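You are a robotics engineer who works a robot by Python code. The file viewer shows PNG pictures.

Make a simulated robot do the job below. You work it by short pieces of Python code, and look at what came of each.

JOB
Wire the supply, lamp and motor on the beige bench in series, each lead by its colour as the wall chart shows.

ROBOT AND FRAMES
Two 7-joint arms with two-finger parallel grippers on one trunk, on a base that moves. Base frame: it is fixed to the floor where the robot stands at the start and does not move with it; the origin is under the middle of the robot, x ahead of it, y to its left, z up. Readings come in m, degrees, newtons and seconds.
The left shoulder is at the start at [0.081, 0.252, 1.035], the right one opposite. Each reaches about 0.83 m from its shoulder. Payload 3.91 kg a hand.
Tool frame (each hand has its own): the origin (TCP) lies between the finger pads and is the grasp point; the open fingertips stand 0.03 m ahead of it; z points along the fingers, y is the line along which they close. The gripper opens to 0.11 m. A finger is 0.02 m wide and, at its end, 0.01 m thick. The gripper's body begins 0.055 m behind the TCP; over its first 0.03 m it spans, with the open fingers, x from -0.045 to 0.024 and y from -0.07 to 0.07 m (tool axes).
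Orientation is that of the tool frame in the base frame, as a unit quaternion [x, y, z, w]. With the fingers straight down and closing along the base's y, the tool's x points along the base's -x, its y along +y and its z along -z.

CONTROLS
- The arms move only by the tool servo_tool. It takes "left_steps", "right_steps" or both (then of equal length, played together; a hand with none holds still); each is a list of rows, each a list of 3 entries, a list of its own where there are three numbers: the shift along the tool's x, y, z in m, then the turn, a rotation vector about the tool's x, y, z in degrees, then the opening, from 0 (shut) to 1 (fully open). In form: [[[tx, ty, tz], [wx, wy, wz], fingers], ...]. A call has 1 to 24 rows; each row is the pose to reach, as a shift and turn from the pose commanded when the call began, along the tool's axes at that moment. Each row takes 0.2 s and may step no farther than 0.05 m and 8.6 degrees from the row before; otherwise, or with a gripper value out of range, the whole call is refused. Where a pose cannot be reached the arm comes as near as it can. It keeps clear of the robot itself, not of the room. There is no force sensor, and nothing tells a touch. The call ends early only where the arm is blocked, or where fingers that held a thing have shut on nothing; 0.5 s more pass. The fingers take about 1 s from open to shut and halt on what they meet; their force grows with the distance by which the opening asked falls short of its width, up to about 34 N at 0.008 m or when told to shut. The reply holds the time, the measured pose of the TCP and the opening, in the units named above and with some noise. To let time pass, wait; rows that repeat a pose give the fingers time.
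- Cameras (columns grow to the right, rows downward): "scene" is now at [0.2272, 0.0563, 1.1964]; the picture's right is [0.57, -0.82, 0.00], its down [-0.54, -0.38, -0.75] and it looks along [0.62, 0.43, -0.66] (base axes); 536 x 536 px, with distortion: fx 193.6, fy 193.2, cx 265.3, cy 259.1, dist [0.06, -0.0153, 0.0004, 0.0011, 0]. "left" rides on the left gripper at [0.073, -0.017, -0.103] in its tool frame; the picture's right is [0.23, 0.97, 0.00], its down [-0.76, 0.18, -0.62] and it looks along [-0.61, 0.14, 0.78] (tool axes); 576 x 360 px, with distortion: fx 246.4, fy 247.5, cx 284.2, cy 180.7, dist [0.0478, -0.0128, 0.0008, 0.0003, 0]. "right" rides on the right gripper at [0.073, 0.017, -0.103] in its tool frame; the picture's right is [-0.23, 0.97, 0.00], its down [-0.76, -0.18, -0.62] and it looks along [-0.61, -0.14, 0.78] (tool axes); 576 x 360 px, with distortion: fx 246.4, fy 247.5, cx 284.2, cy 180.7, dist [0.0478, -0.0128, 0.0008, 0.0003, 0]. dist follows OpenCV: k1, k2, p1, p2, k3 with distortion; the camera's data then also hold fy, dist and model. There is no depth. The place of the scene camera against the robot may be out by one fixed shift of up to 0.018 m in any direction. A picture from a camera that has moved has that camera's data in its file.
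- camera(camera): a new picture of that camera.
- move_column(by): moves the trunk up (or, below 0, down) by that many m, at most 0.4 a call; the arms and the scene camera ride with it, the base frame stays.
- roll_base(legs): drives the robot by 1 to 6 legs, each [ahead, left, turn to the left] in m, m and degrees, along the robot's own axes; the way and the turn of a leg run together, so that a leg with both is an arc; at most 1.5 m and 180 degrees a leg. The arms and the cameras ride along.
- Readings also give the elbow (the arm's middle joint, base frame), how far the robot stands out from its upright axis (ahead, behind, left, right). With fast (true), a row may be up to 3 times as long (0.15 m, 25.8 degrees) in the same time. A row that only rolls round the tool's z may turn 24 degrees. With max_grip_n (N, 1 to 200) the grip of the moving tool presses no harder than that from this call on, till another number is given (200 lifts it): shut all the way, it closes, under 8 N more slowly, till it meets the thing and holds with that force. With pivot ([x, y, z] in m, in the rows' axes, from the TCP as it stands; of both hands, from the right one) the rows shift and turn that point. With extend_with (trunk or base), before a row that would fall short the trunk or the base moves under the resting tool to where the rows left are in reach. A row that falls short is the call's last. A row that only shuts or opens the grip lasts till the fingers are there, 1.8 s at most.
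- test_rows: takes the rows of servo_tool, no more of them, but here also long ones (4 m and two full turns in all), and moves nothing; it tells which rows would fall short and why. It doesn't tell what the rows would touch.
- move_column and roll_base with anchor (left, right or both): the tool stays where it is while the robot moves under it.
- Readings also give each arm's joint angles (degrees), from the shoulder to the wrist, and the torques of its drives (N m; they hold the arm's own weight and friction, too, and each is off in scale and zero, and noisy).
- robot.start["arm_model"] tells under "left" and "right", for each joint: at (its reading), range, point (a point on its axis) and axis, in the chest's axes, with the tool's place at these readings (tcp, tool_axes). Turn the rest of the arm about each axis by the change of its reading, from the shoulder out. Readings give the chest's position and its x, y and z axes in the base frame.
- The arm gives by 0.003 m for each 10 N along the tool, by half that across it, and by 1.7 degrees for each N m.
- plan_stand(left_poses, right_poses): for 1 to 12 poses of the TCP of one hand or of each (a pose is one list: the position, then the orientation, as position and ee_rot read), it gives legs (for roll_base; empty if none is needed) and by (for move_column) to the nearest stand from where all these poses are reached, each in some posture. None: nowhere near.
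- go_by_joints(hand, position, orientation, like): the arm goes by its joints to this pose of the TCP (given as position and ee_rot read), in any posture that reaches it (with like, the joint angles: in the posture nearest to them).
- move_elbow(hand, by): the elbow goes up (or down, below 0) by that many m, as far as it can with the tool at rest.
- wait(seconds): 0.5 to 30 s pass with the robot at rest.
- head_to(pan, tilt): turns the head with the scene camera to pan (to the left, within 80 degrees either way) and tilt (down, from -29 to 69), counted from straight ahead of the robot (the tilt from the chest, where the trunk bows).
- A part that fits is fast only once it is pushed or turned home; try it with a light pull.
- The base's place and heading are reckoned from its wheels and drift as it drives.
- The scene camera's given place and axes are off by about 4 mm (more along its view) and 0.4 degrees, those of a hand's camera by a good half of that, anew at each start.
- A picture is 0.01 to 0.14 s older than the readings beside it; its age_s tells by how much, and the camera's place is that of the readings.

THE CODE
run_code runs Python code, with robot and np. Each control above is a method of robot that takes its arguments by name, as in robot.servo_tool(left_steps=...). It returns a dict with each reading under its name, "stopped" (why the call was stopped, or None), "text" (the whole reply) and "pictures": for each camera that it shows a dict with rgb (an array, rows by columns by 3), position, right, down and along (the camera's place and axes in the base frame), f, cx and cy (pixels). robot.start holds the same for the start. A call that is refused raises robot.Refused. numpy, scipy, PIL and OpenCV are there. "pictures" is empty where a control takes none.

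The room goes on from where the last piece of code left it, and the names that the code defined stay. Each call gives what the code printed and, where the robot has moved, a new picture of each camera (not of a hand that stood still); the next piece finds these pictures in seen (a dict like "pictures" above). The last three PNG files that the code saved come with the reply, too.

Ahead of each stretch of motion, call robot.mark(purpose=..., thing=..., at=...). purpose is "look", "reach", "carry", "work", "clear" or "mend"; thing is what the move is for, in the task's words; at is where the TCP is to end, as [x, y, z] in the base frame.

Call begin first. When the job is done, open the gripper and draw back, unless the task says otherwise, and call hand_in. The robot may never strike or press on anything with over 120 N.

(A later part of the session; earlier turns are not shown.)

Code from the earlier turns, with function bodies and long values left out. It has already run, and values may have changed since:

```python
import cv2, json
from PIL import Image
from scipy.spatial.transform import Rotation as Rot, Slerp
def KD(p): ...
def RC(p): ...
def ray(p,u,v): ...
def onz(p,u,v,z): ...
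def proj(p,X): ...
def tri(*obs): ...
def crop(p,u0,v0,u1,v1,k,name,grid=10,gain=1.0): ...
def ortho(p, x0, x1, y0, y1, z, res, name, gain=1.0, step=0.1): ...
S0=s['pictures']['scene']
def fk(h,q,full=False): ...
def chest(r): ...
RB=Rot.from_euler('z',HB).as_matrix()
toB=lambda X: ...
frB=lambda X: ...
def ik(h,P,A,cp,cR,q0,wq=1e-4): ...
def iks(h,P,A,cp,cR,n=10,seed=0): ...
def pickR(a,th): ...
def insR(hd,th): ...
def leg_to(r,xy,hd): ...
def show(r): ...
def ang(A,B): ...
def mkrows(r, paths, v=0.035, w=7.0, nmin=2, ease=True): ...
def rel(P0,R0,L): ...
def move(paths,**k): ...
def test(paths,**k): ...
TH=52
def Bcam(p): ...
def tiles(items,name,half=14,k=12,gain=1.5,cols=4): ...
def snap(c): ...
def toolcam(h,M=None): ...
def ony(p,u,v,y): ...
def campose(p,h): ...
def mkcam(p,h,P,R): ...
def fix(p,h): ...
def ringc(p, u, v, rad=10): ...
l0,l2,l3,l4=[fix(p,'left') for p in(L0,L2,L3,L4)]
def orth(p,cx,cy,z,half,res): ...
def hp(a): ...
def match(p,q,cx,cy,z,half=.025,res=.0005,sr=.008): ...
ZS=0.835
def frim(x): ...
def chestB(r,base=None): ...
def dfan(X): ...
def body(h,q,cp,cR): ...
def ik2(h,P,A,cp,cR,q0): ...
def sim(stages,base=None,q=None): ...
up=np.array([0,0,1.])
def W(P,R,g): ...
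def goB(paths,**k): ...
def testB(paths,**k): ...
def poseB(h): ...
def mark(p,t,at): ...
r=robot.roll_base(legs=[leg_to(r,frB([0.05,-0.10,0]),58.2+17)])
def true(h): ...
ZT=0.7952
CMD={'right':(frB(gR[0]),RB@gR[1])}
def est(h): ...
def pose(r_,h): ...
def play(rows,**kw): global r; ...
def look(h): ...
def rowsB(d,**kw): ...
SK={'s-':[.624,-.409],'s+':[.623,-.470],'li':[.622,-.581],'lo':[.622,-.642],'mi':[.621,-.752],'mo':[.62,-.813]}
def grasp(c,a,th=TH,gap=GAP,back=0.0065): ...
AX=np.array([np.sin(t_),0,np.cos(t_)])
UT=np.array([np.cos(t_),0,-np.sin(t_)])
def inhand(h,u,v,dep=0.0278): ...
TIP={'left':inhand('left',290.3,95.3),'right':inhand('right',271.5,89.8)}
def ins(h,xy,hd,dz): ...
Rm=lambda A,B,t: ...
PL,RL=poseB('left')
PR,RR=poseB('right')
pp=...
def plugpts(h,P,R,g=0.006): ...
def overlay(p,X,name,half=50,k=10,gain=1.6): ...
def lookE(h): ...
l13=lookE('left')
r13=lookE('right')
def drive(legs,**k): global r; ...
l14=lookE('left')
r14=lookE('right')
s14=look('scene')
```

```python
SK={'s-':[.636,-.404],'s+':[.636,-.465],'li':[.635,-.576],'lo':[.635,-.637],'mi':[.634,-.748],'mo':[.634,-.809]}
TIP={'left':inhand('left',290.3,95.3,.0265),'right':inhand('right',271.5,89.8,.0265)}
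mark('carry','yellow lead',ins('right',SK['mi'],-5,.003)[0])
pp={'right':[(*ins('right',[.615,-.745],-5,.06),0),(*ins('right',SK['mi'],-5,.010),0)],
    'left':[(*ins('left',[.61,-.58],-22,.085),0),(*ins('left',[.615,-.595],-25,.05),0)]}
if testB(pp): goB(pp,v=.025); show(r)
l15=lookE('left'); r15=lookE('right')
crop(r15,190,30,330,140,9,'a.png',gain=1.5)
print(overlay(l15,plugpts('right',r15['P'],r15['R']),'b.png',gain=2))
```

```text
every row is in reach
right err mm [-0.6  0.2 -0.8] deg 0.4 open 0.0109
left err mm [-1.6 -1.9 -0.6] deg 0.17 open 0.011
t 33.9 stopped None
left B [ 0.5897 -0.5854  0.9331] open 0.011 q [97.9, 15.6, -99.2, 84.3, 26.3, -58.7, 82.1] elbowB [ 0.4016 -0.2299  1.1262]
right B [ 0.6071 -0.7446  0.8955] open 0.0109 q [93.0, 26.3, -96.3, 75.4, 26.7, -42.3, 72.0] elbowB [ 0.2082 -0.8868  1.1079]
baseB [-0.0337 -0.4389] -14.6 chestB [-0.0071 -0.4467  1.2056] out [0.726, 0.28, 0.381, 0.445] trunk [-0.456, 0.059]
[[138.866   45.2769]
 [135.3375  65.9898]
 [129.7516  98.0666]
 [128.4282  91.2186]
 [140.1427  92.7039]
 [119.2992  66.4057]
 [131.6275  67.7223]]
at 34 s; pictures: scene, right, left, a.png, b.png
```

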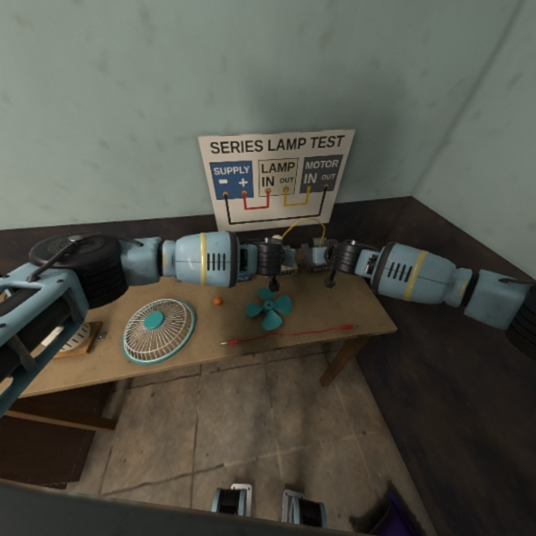

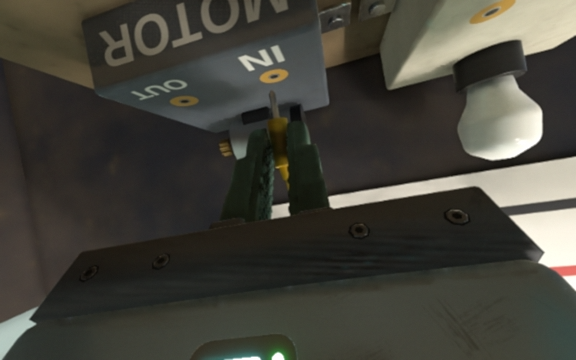

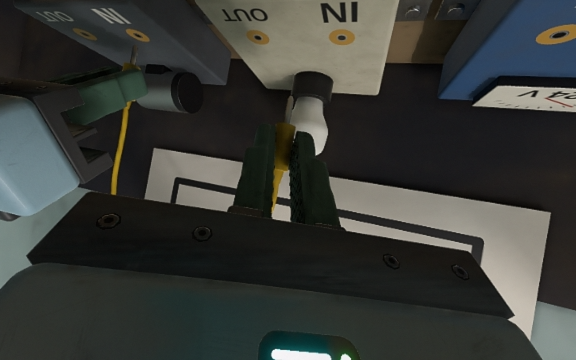

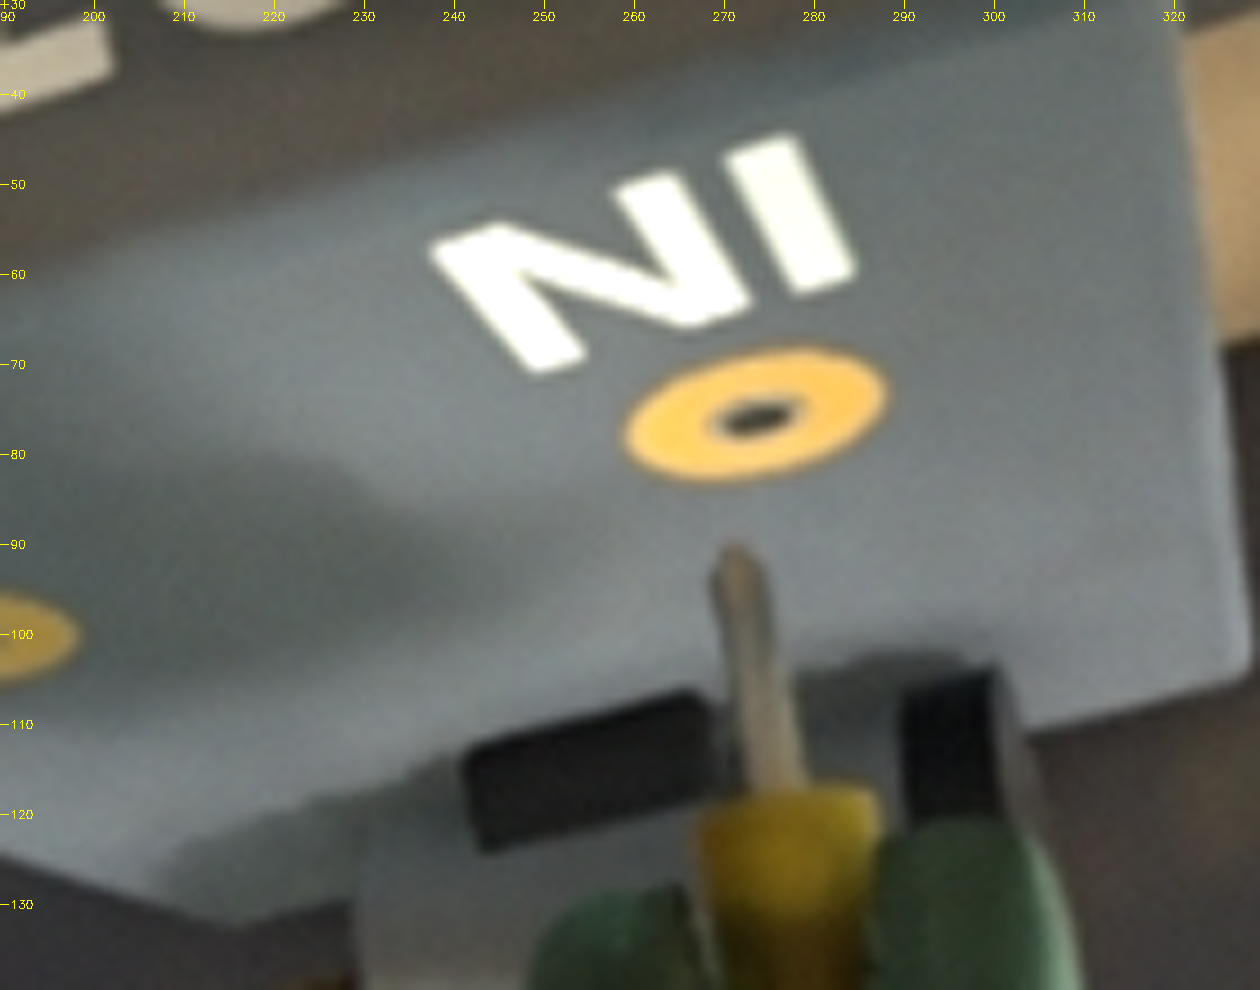

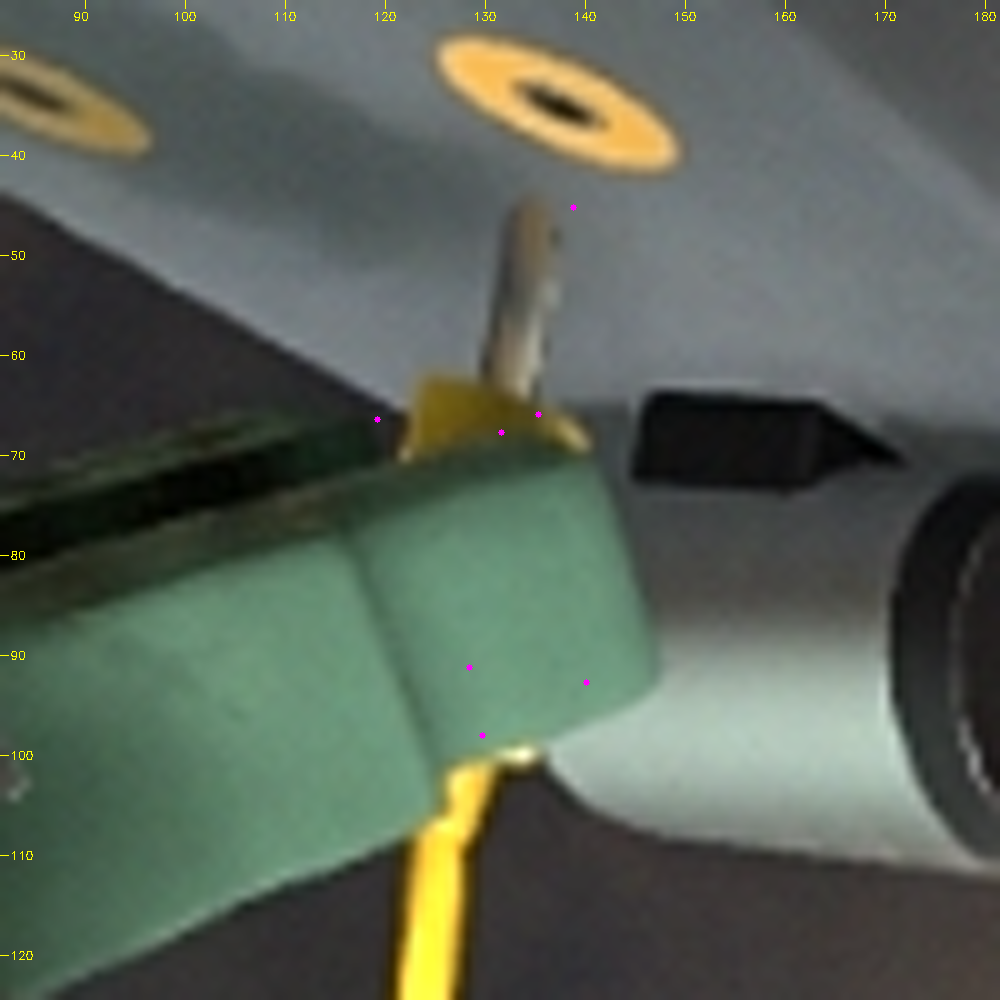

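```python
def offs(own,oth,o_s,o_t,o_b,x_s,x_t,x_b):
    S,e1=tri((own,*o_s),(oth,*x_s));T,e2=tri((own,*o_t),(oth,*x_t))
    n1=np.cross(ray(own,*o_t)[1],ray(own,*o_b)[1]);n2=np.cross(ray(oth,*x_t)[1],ray(oth,*x_b)[1]);a=np.cross(n1,n2);a/=-np.linalg.norm(a)*np.sign(a[2])
    Tt=(T-own['P'])@own['R']
    print('socket',S,e1,'tip',T,e2,'\nS-T mm',(S-T)*1000,'axis',a,'model axis',own['R']@AX,'\ntip in tool',Tt,'dep',-Tt@UT)
    return S-T,a
d,a=offs(r15,l15,(273.4,76.0),(271.0,89.6),(275.9,117.3),(137.5,35.1),(135.3,43.7),(132.1,64))
print(ringc(r15,273.4,76,20),ringc(l15,137.5,35,16))
d,a=offs(r15,l15,(273.4,76.0),(271.0,89.6),(275.9,117.3),(137.5,35.1),(135.3,43.7),(126,106))
for n,ru,lu in[('mo',(184,101),(85,34.3)),('lo',(492,12),(257.5,37))]:
    cr=ringc(r15,*ru,20 if n=='mo' else 28);cl=ringc(l15,*lu,17);print(n,cr,cl,tri((r15,*cr[:2]),(l15,*cl[:2])))
cl=ringc(l15,342,37,18);print('li',onz(l15,*cl[:2],ZS),'lo',onz(l15,*ringc(l15,257.5,37,17)[:2],ZS),'mi',onz(l15,137.5,35.1,ZS),'s+',onz(l15,*ringc(l15,558,35,26)[:2],ZS))
```

```text
socket [ 0.6279 -0.7439  0.8391] [0.0, 0.0] tip [ 0.6298 -0.7471  0.8454] [0.0002, 0.0002] 
S-T mm [-1.9866  3.2446 -6.2545] axis [-0.0156  0.0071 -0.9999] model axis [ 0.0041 -0.0012 -1.    ] 
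tip in tool [0.0245 0.0002 0.0479] dep 0.022676068927214875
(273.4721279144287, 75.60990142822266, array([12.6532, 28.5389])) (137.31070804595947, 34.848243713378906, array([ 8.112 , 25.5014]))
socket [ 0.6279 -0.7439  0.8391] [0.0, 0.0] tip [ 0.6298 -0.7471  0.8454] [0.0002, 0.0002] 
S-T mm [-1.9866  3.2446 -6.2545] axis [-0.0299  0.0102 -0.9995] model axis [ 0.0041 -0.0012 -1.    ] 
tip in tool [0.0245 0.0002 0.0479] dep 0.022676068927214875
mo (183.8022232055664, 100.62140083312988, array([10.3478, 28.2803])) (84.48639488220215, 33.8006706237793, array([ 6.6922, 26.5333])) (array([ 0.6269, -0.8028,  0.8394]), [0.0001, 0.0001])
lo (496.57425689697266, 3.454416275024414, array([22.0904, 54.3467])) (257.9618263244629, 36.95763397216797, array([12.5175, 23.1991])) (array([ 0.6279, -0.6338,  0.8377]), [0.0013, 0.0013])
li [ 0.6348 -0.5755  0.835 ] lo [ 0.6348 -0.6374  0.835 ] mi [ 0.6346 -0.7521  0.835 ] s+ [ 0.6351 -0.4607  0.835 ]
at 34 s; pictures: none, as the robot has not moved
```

```python
ZT=0.7993;ZS=0.839;ZP=ZT+.006;GAP=0.0004
TIP={'left':inhand('left',290.3,95.3,.0238),'right':inhand('right',271.3,89.7,.0238)}
def nudge(h,d,a=None,k=1.0):
    P,R=pose(r,h);P=toB(P);R=RB.T@R;T=P+R@TIP[h]
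    if a is not None: R=Rot.from_rotvec(k*np.cross(a,[0,0,-1.])).as_matrix()@R
    return T+np.array(d)-R@TIP[h],R
P,R=nudge('right',d+[0,0,.0018],np.array([-.02,.008,-1]))
goB({'right':[(P,R,0)]},nmin=3)
l16=lookE('left'); r16=lookE('right')
def pair(own,oth,h,name='a.png',half=30,k=12,gain=1.8):
    X=own['P']+own['R']@(TIP[h]-.007*AX)
    tiles([(own,*proj(own,X)[0]),(oth,*proj(oth,X)[0])],name,half=half,k=k,gain=gain,cols=2)
pair(r16,l16,'right')
```

```text
right err mm [ 0.7 -0.6  0.6] deg 0.45 open 0.0109
at 35 s; pictures: scene, right, a.png
```

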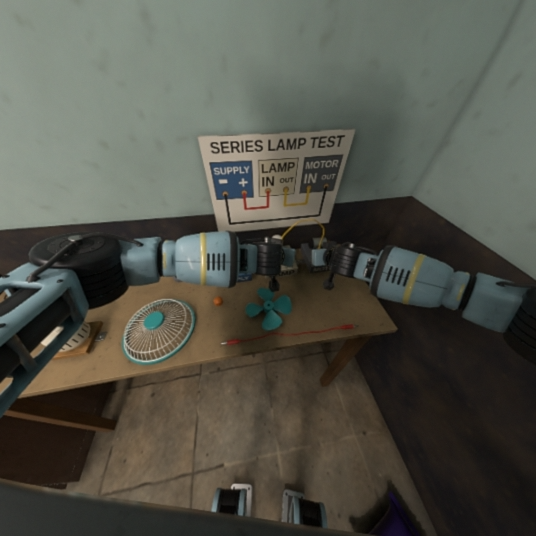

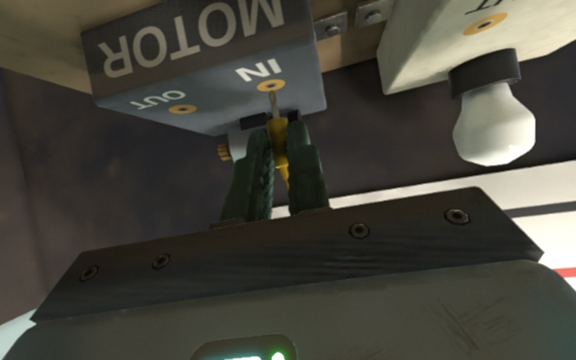

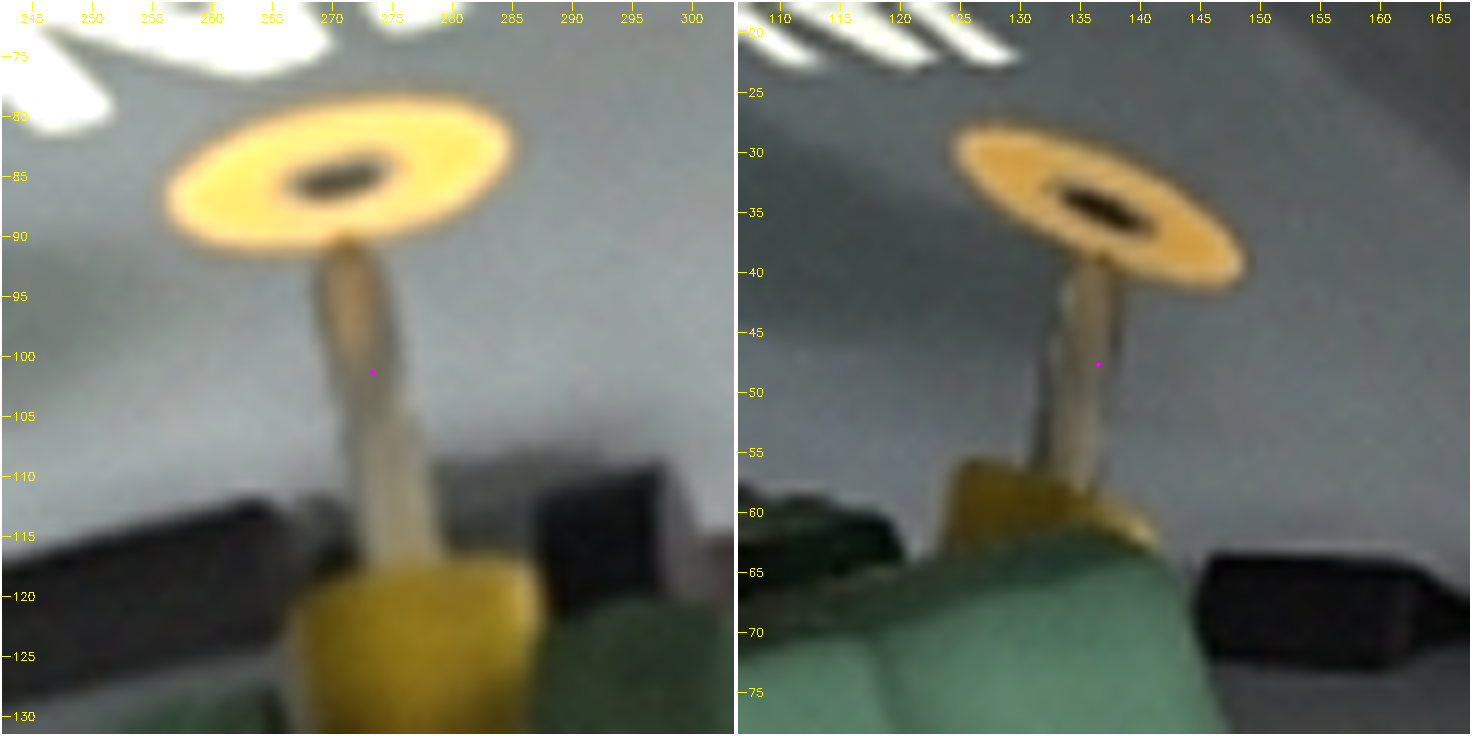

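```python
d,a=offs(r16,l16,(270.6,85.3),(271.1,89.6),(275.8,117.3),(136.9,34.7),(136.6,38.2),(133.6,57.5))
def force(h,r0,r1):
    q=np.array(r1[h+'_joint angles']);cp,cR=chestB(r1);J=[]
    for i in range(7):
        dq=q.copy();dq[i]+=.01;P1,A1=fk(h,dq);P0,A0=fk(h,q);J.append(cR@((P1+A1@TIP[h])-(P0+A0@TIP[h]))/np.radians(.01))
    dt=np.array(r1[h+'_joint torques'])-r0[h+'_joint torques'];w=1/np.array([.6,.4,.4,.4,.1,.1,.05])
    return -np.linalg.lstsq(np.array(J)*w[:,None],dt*w,rcond=None)[0].round(1)
rfree=r
P1,R=nudge('right',[d[0],d[1],-.002]);P2,_=nudge('right',[d[0],d[1],d[2]-.0175])
mark('work','yellow plug into motor IN',P2)
goB({'right':[(P1,R,0),(P2,R,0)]},v=.004)
print('force',force('right',rfree,r))
l17=lookE('left'); r17=lookE('right'); pair(r17,l17,'right',half=40,k=9)
```

```text
socket [ 0.6279 -0.7439  0.8397] [0.0004, 0.0004] tip [ 0.6284 -0.7442  0.8422] [0.0003, 0.0003] 
S-T mm [-0.4422  0.283  -2.4788] axis [-0.0256  0.0179 -0.9995] model axis [ 0.018  -0.003  -0.9998] 
tip in tool [0.0247 0.0003 0.0475] dep 0.022211906179657376
right err mm [-0.8 -0.2  4.5] deg 0.43 open 0.0109
force [1.7 0.2 5.3]
at 37 s; pictures: scene, right, a.png
```

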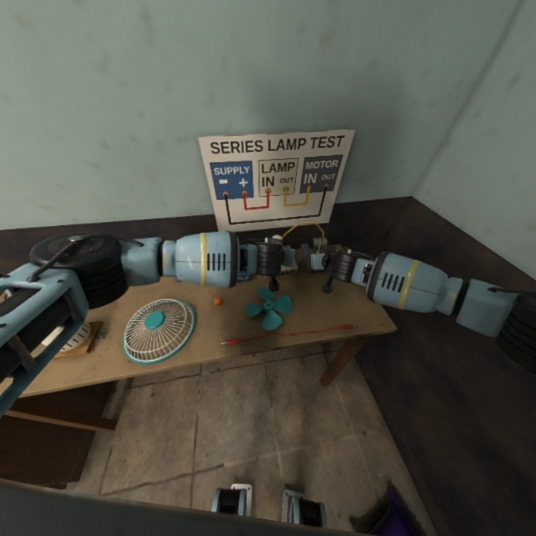

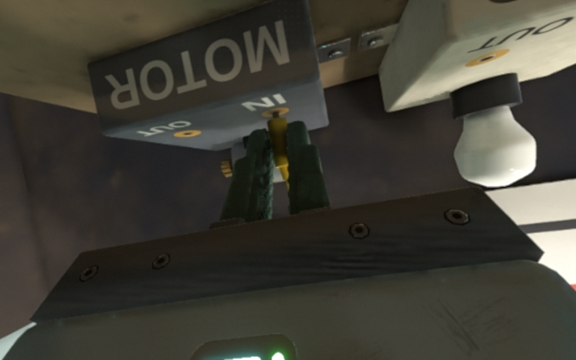

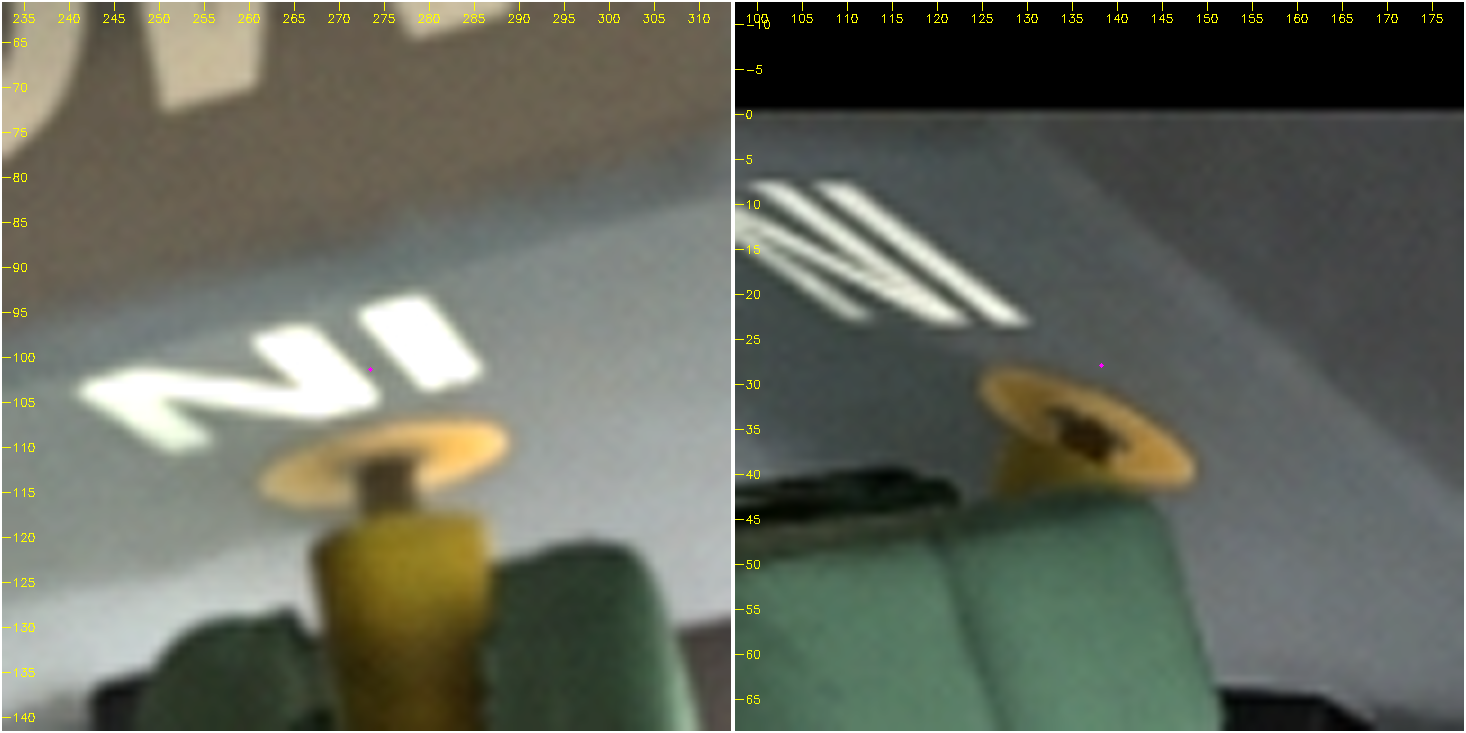

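```python
P2,R=nudge('right',[0,0,-.006])
mark('work','yellow plug into motor IN',P2)
goB({'right':[(P2,R,0)]},v=.003)
print('force',force('right',rfree,r))
l17=lookE('left'); r17=lookE('right'); pair(r17,l17,'right',half=40,k=9)
```

```text
right err mm [-0.2 -0.5  5.7] deg 0.53 open 0.0109
force [ 1.  -0.5  8.1]
at 38 s; pictures: scene, right, a.png
```

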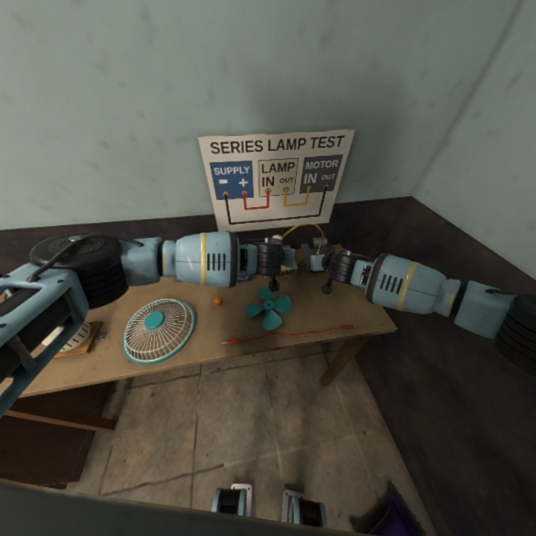

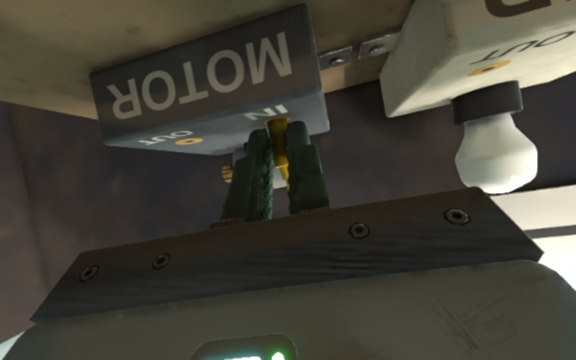

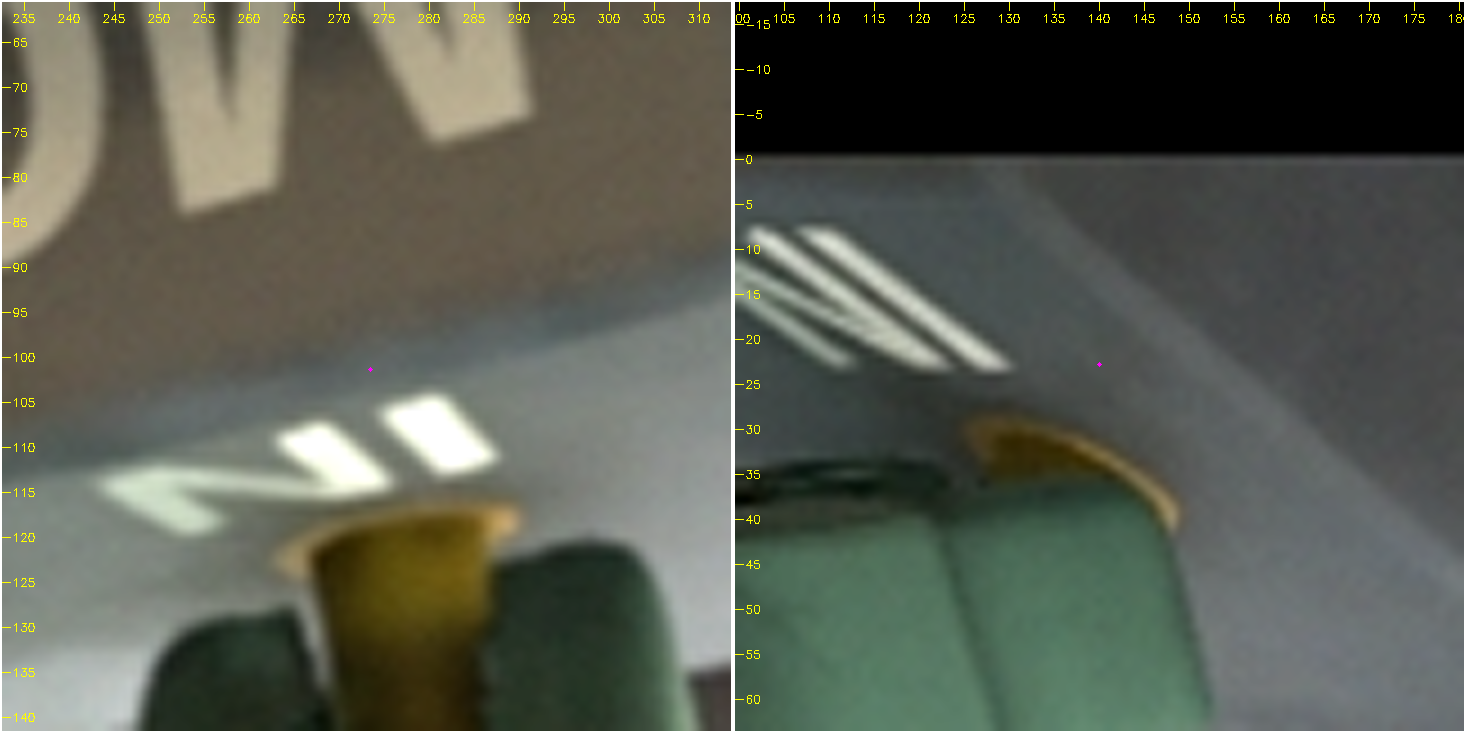

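```python
Pa,R=nudge('right',[0,0,-.002]);Pb,_=nudge('right',[0,0,.0025]);Pc,_=nudge('right',[0,0,.0070])
mark('work','yellow plug in motor IN: press home and light pull',Pc)
rowsB({'right':[(Pa,R,0),(Pa,R,0),(Pb,R,0),(Pc,R,0)]})
print('force',force('right',rfree,r))
l18=lookE('left'); r18=lookE('right'); pair(r18,l18,'right',half=40,k=9)
```

```text
right err mm [-0.1 -0.3 -1. ] deg 0.46 open 0.0109
force [ 7.   0.6 -5.4]
at 39 s; pictures: scene, a.png
```

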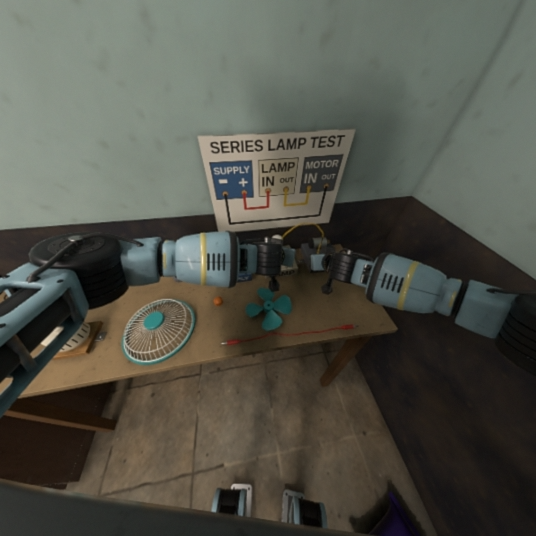

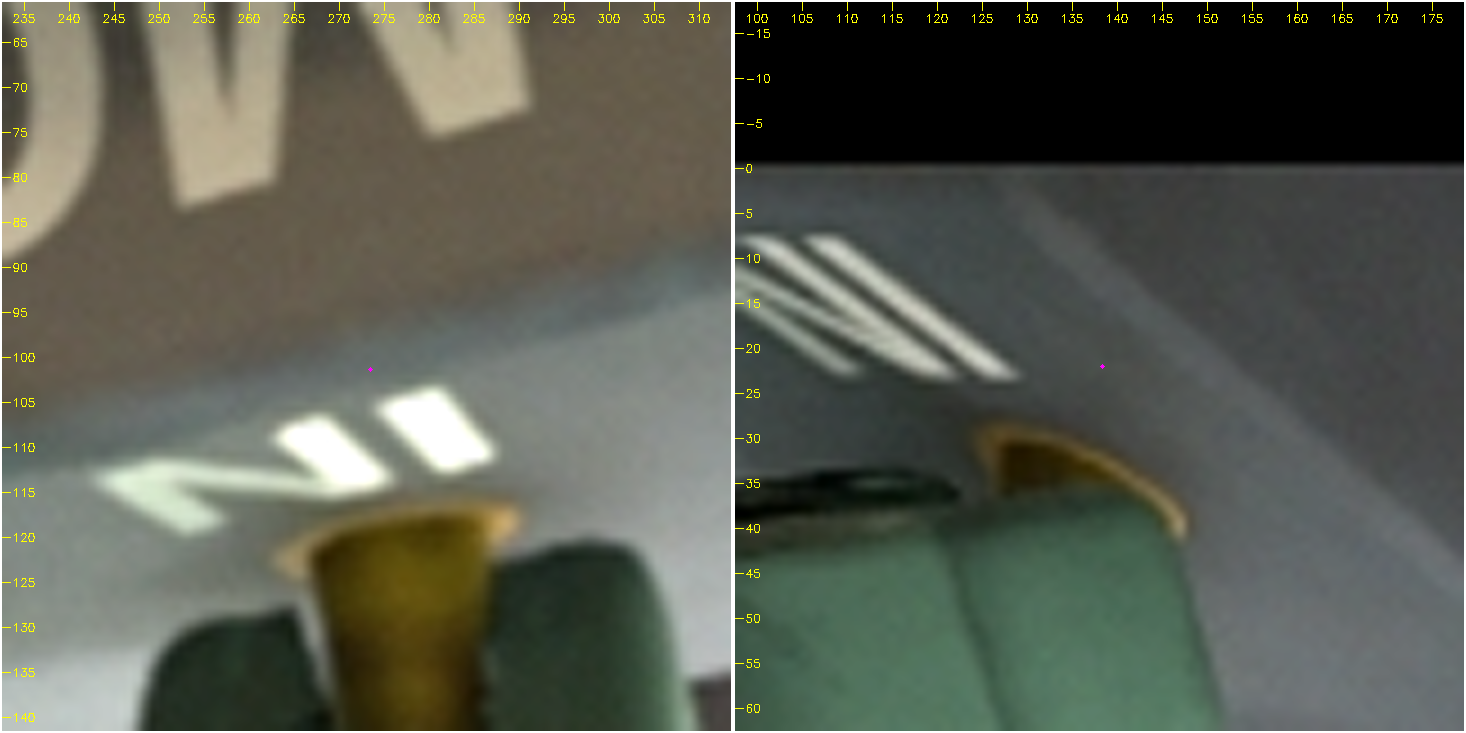

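```python
SK={'s-':[.629,-.404],'s+':[.629,-.464],'li':[.6285,-.574],'lo':[.628,-.634],'mi':[.628,-.744],'mo':[.627,-.804]}
P0,R=nudge('right',[0,0,-.001])
tgt=ins('right',[.575,-.77],3,.03)
mark('clear','yellow plug in motor IN',tgt[0])
rowsB({'right':[(P0,R,0.0),(P0,R,0.27)]})
CMD.pop('left',None);PL,RL=nudge('left',[0,0,0])
tl=ins('left',SK['lo'],-25,.005)
mark('carry','yellow lead to lamp OUT',tl[0])
pp={'right':[(P0-.04*R[:,2],R,.27),(*tgt,.27)],'left':[(*ins('left',[.623,-.615],-25,.03),0),(*tl,0)]}
if testB(pp): goB(pp,v=.016); show(r)
l19=lookE('left'); r19=lookE('right'); pair(l19,r19,'left')
```

```text
right err mm [ 0.9 -0.8 -0.2] deg 0.44 open 0.0301
every row is in reach
right err mm [0.3 0.6 0.1] deg 0.18 open 0.0301
left err mm [-0.6 -0.5  0.2] deg 0.35 open 0.011
t 41.5 stopped None
left B [ 0.6058 -0.6238  0.8926] open 0.011 q [93.9, 6.5, -100.4, 68.2, 25.0, -51.6, 81.7] elbowB [ 0.3879 -0.2804  1.103 ]
right B [ 0.5509 -0.7709  0.9187] open 0.0301 q [95.2, 39.8, -97.4, 91.8, 29.1, -39.3, 66.5] elbowB [ 0.1578 -0.9458  1.1292]
baseB [-0.0337 -0.4389] -14.6 chestB [-0.0052 -0.4462  1.206 ] out [0.695, 0.28, 0.332, 0.514] trunk [-0.456, 0.059]
at 41 s; pictures: scene, right, left, a.png
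```

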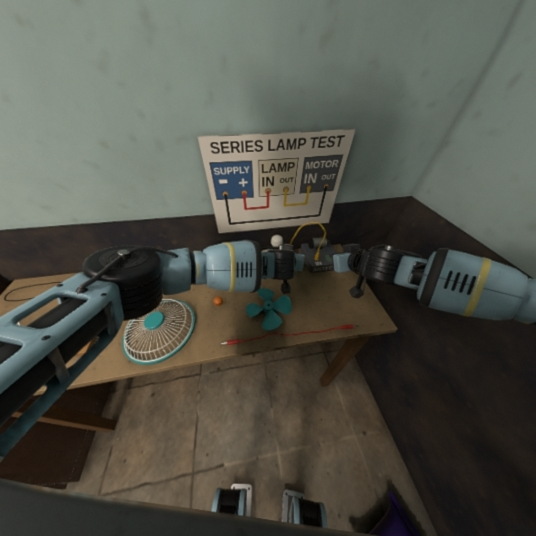

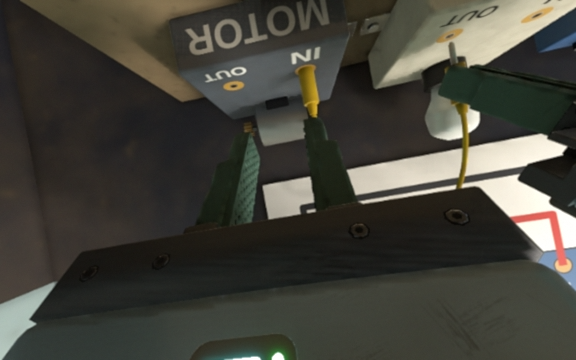

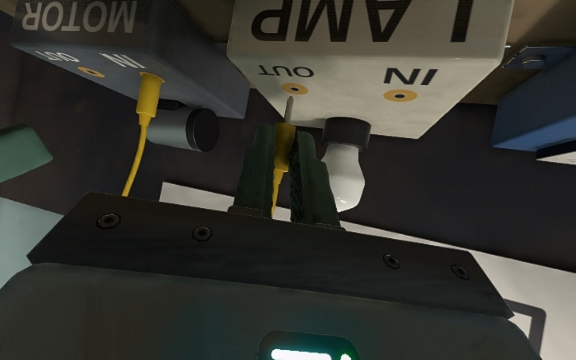

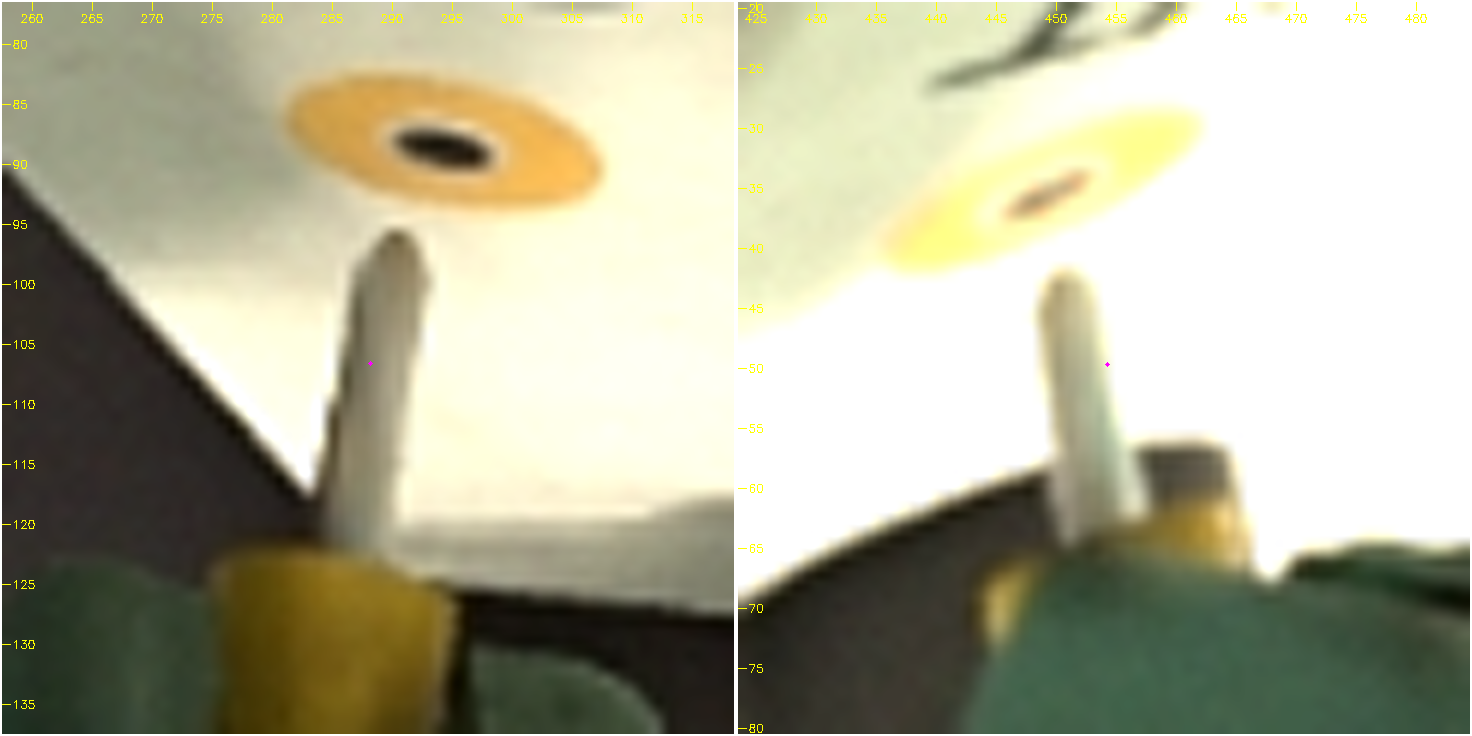

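```python
d,a=offs(l19,r19,(294.2,88.7),(290.4,95.4),(286.1,122.5),(449.2,35.5),(450.6,41.6),(454.1,63.8))
def press(h,d,what,a=None):
    global rfree
    rfree=r
    P0,R=nudge(h,[d[0],d[1],d[2]+.0015],a);P1,_=nudge(h,[d[0],d[1],d[2]-.001],a);P2,_=nudge(h,[d[0],d[1],d[2]-.0245],a)
    mark('work',what,P2)
    L=[(P0,R,0),((P0+P1)/2,R,0)]+[(P1+(P2-P1)*t,R,0) for t in(0,.12,.3,.5,.68,.84,.94,1)]
    rowsB({h:L}); print('force',force(h,rfree,r))
if np.linalg.norm(d[:2])<.003:
    press('left',d,'yellow plug into lamp OUT')
    l20=lookE('left'); r20=lookE('right'); pair(l20,r20,'left',half=40,k=9,gain=1.2)
```

```text
socket [ 0.631  -0.6343  0.8386] [0.0, 0.0] tip [ 0.629  -0.6352  0.8439] [0.0002, 0.0002] 
S-T mm [ 2.0101  0.9321 -5.2703] axis [-0.0407 -0.0158 -0.999 ] model axis [-0.0014 -0.006  -1.    ] 
tip in tool [ 0.0222 -0.0001  0.0496] dep 0.025473698753834328
left err mm [-1.1 -0.   7. ] deg 0.72 open 0.011
force [-4.3  2.4 14.3]
at 44 s; pictures: scene, left, a.png
```

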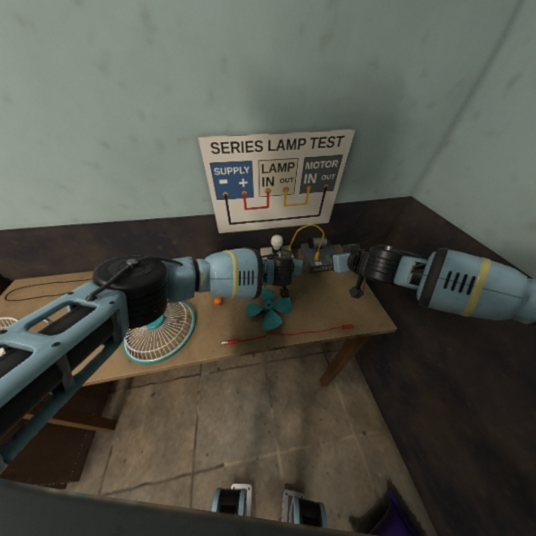

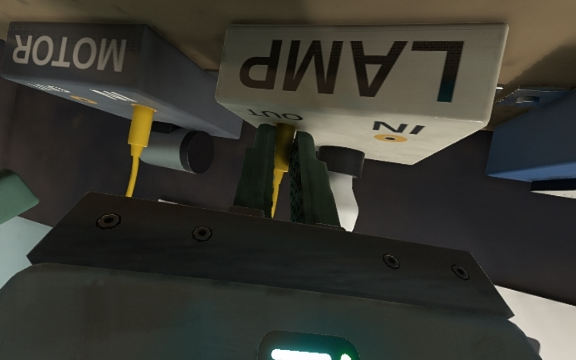

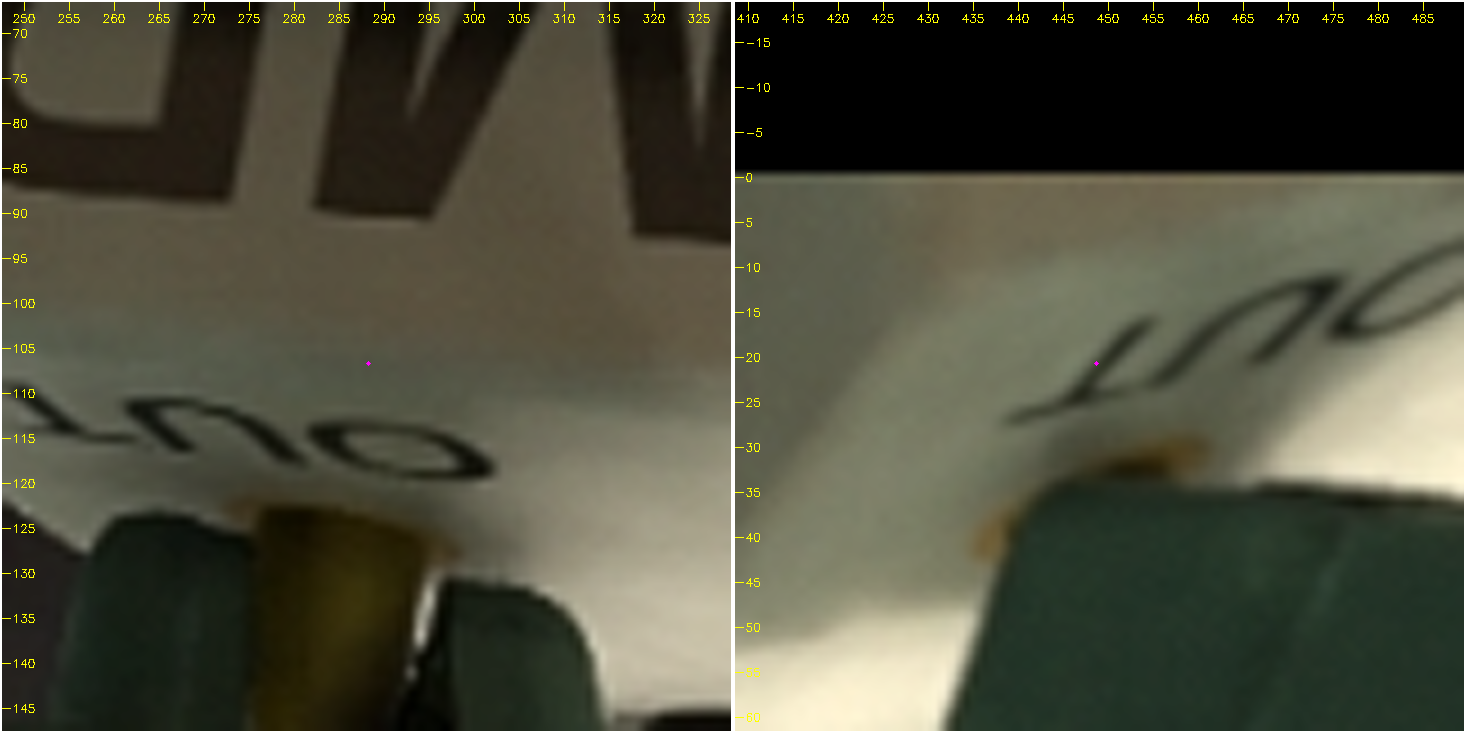

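```python
def pull(h,what,n=.008):
    Pa,R=nudge(h,[0,0,n*.55]);Pb,_=nudge(h,[0,0,n])
    mark('work',what+': light pull',Pb)
    rowsB({h:[(Pa,R,0),(Pb,R,0)]}); print('force',force(h,rfree,r))
pull('left','yellow plug in lamp OUT')
l21=lookE('left'); r21=lookE('right'); pair(l21,r21,'left',half=40,k=9,gain=1.5)
s21=look('scene')
print('scene offset at lamp IN/supply', onz(s14,236,269,ZS),SK['s-'],onz(s14,326.5,258,ZS),SK['mi'])
print('red',onz(s21,233.5,341.5,ZP),onz(s21,348,326.3,ZP))
```

```text
left err mm [-1.2 -0.2 -0.8] deg 0.39 open 0.011
force [ 1.1 -3.5 -2.1]
scene offset at lamp IN/supply [ 0.6288 -0.4461  0.839 ] [0.629, -0.404] [ 0.6298 -0.7945  0.839 ] [0.628, -0.744]
red [ 0.3809 -0.423   0.8053] [ 0.3718 -0.7654  0.8053]
at 44 s; pictures: scene, a.png
```

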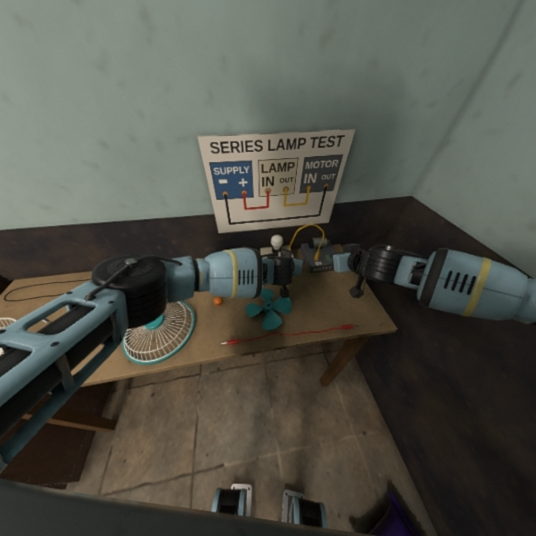

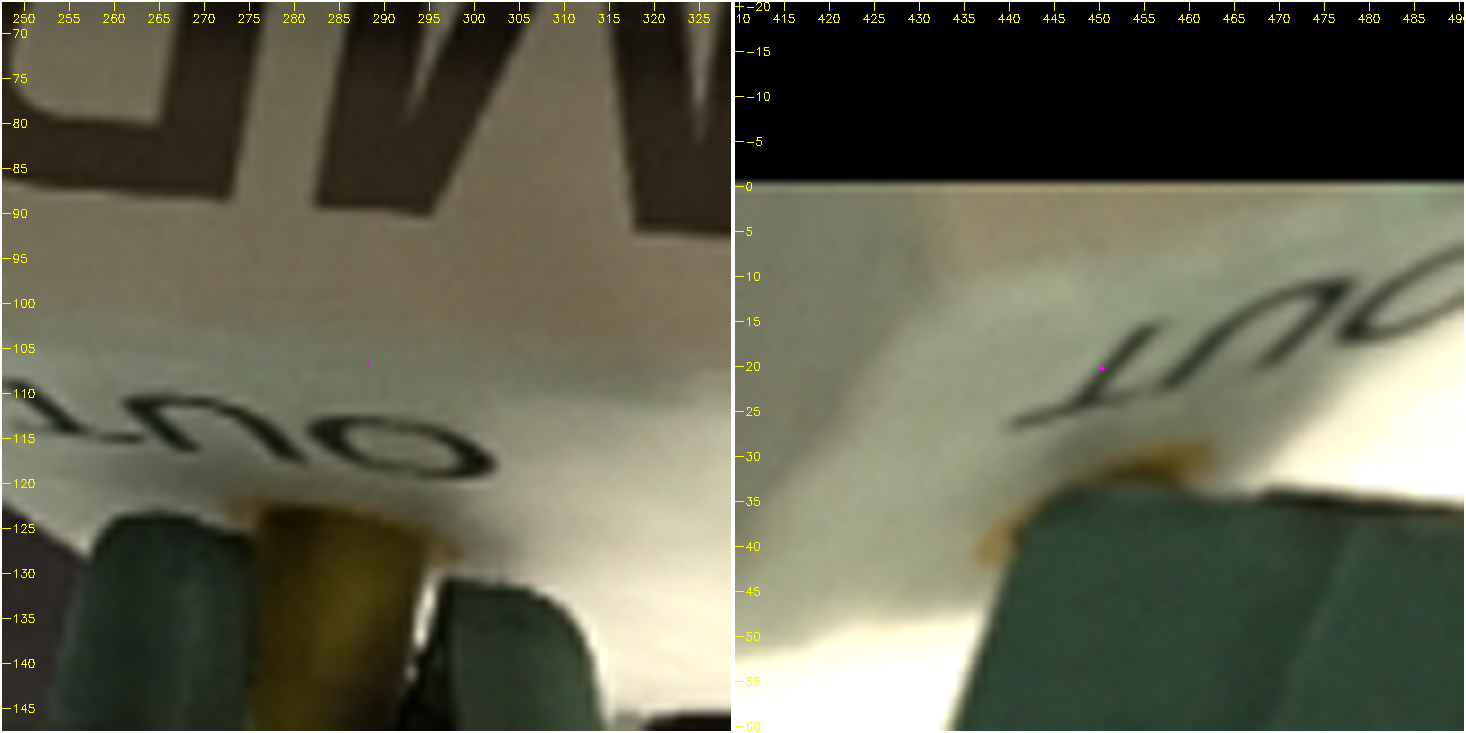

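```python
P0,R=nudge('left',[0,0,-.001])
rR=grasp([.370,-.762],[0,-1]);rL=grasp([.379,-.42],[0,1])
PR,RR=nudge('right',[0,0,0]); wL=([.385,-.42,.93],pickR([0,1],82))
pp={'left':[(P0-.035*R[:,2],R,.27),(P0-.08*R[:,2],Rm(R,wL[1],.08),.27),(*wL,.3)],
    'right':[(PR+[-.015,0,.003],Rm(RR,rR[1],.06),.27),(PR+[-.04,.003,.005],Rm(RR,rR[1],.18),.27),(rR[0]+.05*up,rR[1],.3)]}
q=sim([{h:pp[h][i] for h in pp} for i in range(3)])
if testB(pp):
    mark('clear','yellow plug in lamp OUT',P0-.08*R[:,2])
    rowsB({'left':[(P0,R,0.0),(P0,R,0.27)]})
    mark('reach','red lead',rR[0])
    goB(pp,v=.028,w=6.5); show(r)
r22=lookE('right'); l22=lookE('left')
ortho(r22,0.32,0.44,-0.83,-0.70,ZP,0.00015,'a.png',gain=1.3,step=.01)
```

```text
{'err': 0.0, 'fan': 0.587, 'wallX': 0.607, 'arms': 0.091, 'minY': -1.011}
     left [  93.   10. -100.   77.   22.  -56.   84.] elbow [ 0.39 -0.26  1.1 ] wrist [ 0.45 -0.55  1.01]
     right [  99.   41. -101.   94.   36.  -41.   59.] elbow [ 0.16 -0.95  1.14] wrist [ 0.4  -0.78  1.05]
{'err': 0.0, 'fan': 0.56, 'wallX': 0.582, 'arms': 0.095, 'minY': -1.012}
     left [  97.   15. -100.   88.   29.  -61.   78.] elbow [ 0.4  -0.23  1.12] wrist [ 0.43 -0.53  1.05]
     right [ 106.   41. -108.   97.   49.  -45.   43.] elbow [ 0.16 -0.95  1.17] wrist [ 0.39 -0.78  1.07]
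{'err': 0.0, 'fan': 0.481, 'wallX': 0.542, 'arms': 0.091, 'minY': -1.006}
     left [ 113.   29. -109.  114.   87.  -81.    9.] elbow [ 0.4  -0.15  1.21] wrist [ 0.39 -0.45  1.12]
     right [ 117.   15. -129.  100.   77.  -88.  -18.] elbow [ 0.25 -0.84  1.22] wrist [ 0.37 -0.63  1.03]
every row is in reach
left err mm [ 0.6 -0.1  0.1] deg 0.13 open 0.0301
left err mm [-0.6  0.4 -0.3] deg 0.16 open 0.0329
right err mm [-0.5 -0.7 -0.1] deg 0.28 open 0.0327
t 49.6 stopped None
left B [ 0.3842 -0.42    0.9294] open 0.0329 q [115.8, 27.9, -111.8, 113.6, 88.9, -78.3, 9.1] elbowB [ 0.4045 -0.1582  1.2221]
right B [ 0.3691 -0.7455  0.8843] open 0.0327 q [116.3, 15.9, -128.5, 100.1, 76.9, -88.5, -18.0] elbowB [ 0.2448 -0.8407  1.2179]
baseB [-0.0337 -0.4389] -14.6 chestB [-0.0061 -0.4458  1.2067] out [0.515, 0.28, 0.453, 0.392] trunk [-0.456, 0.059]
at 50 s; pictures: scene, right, left, a.png
```

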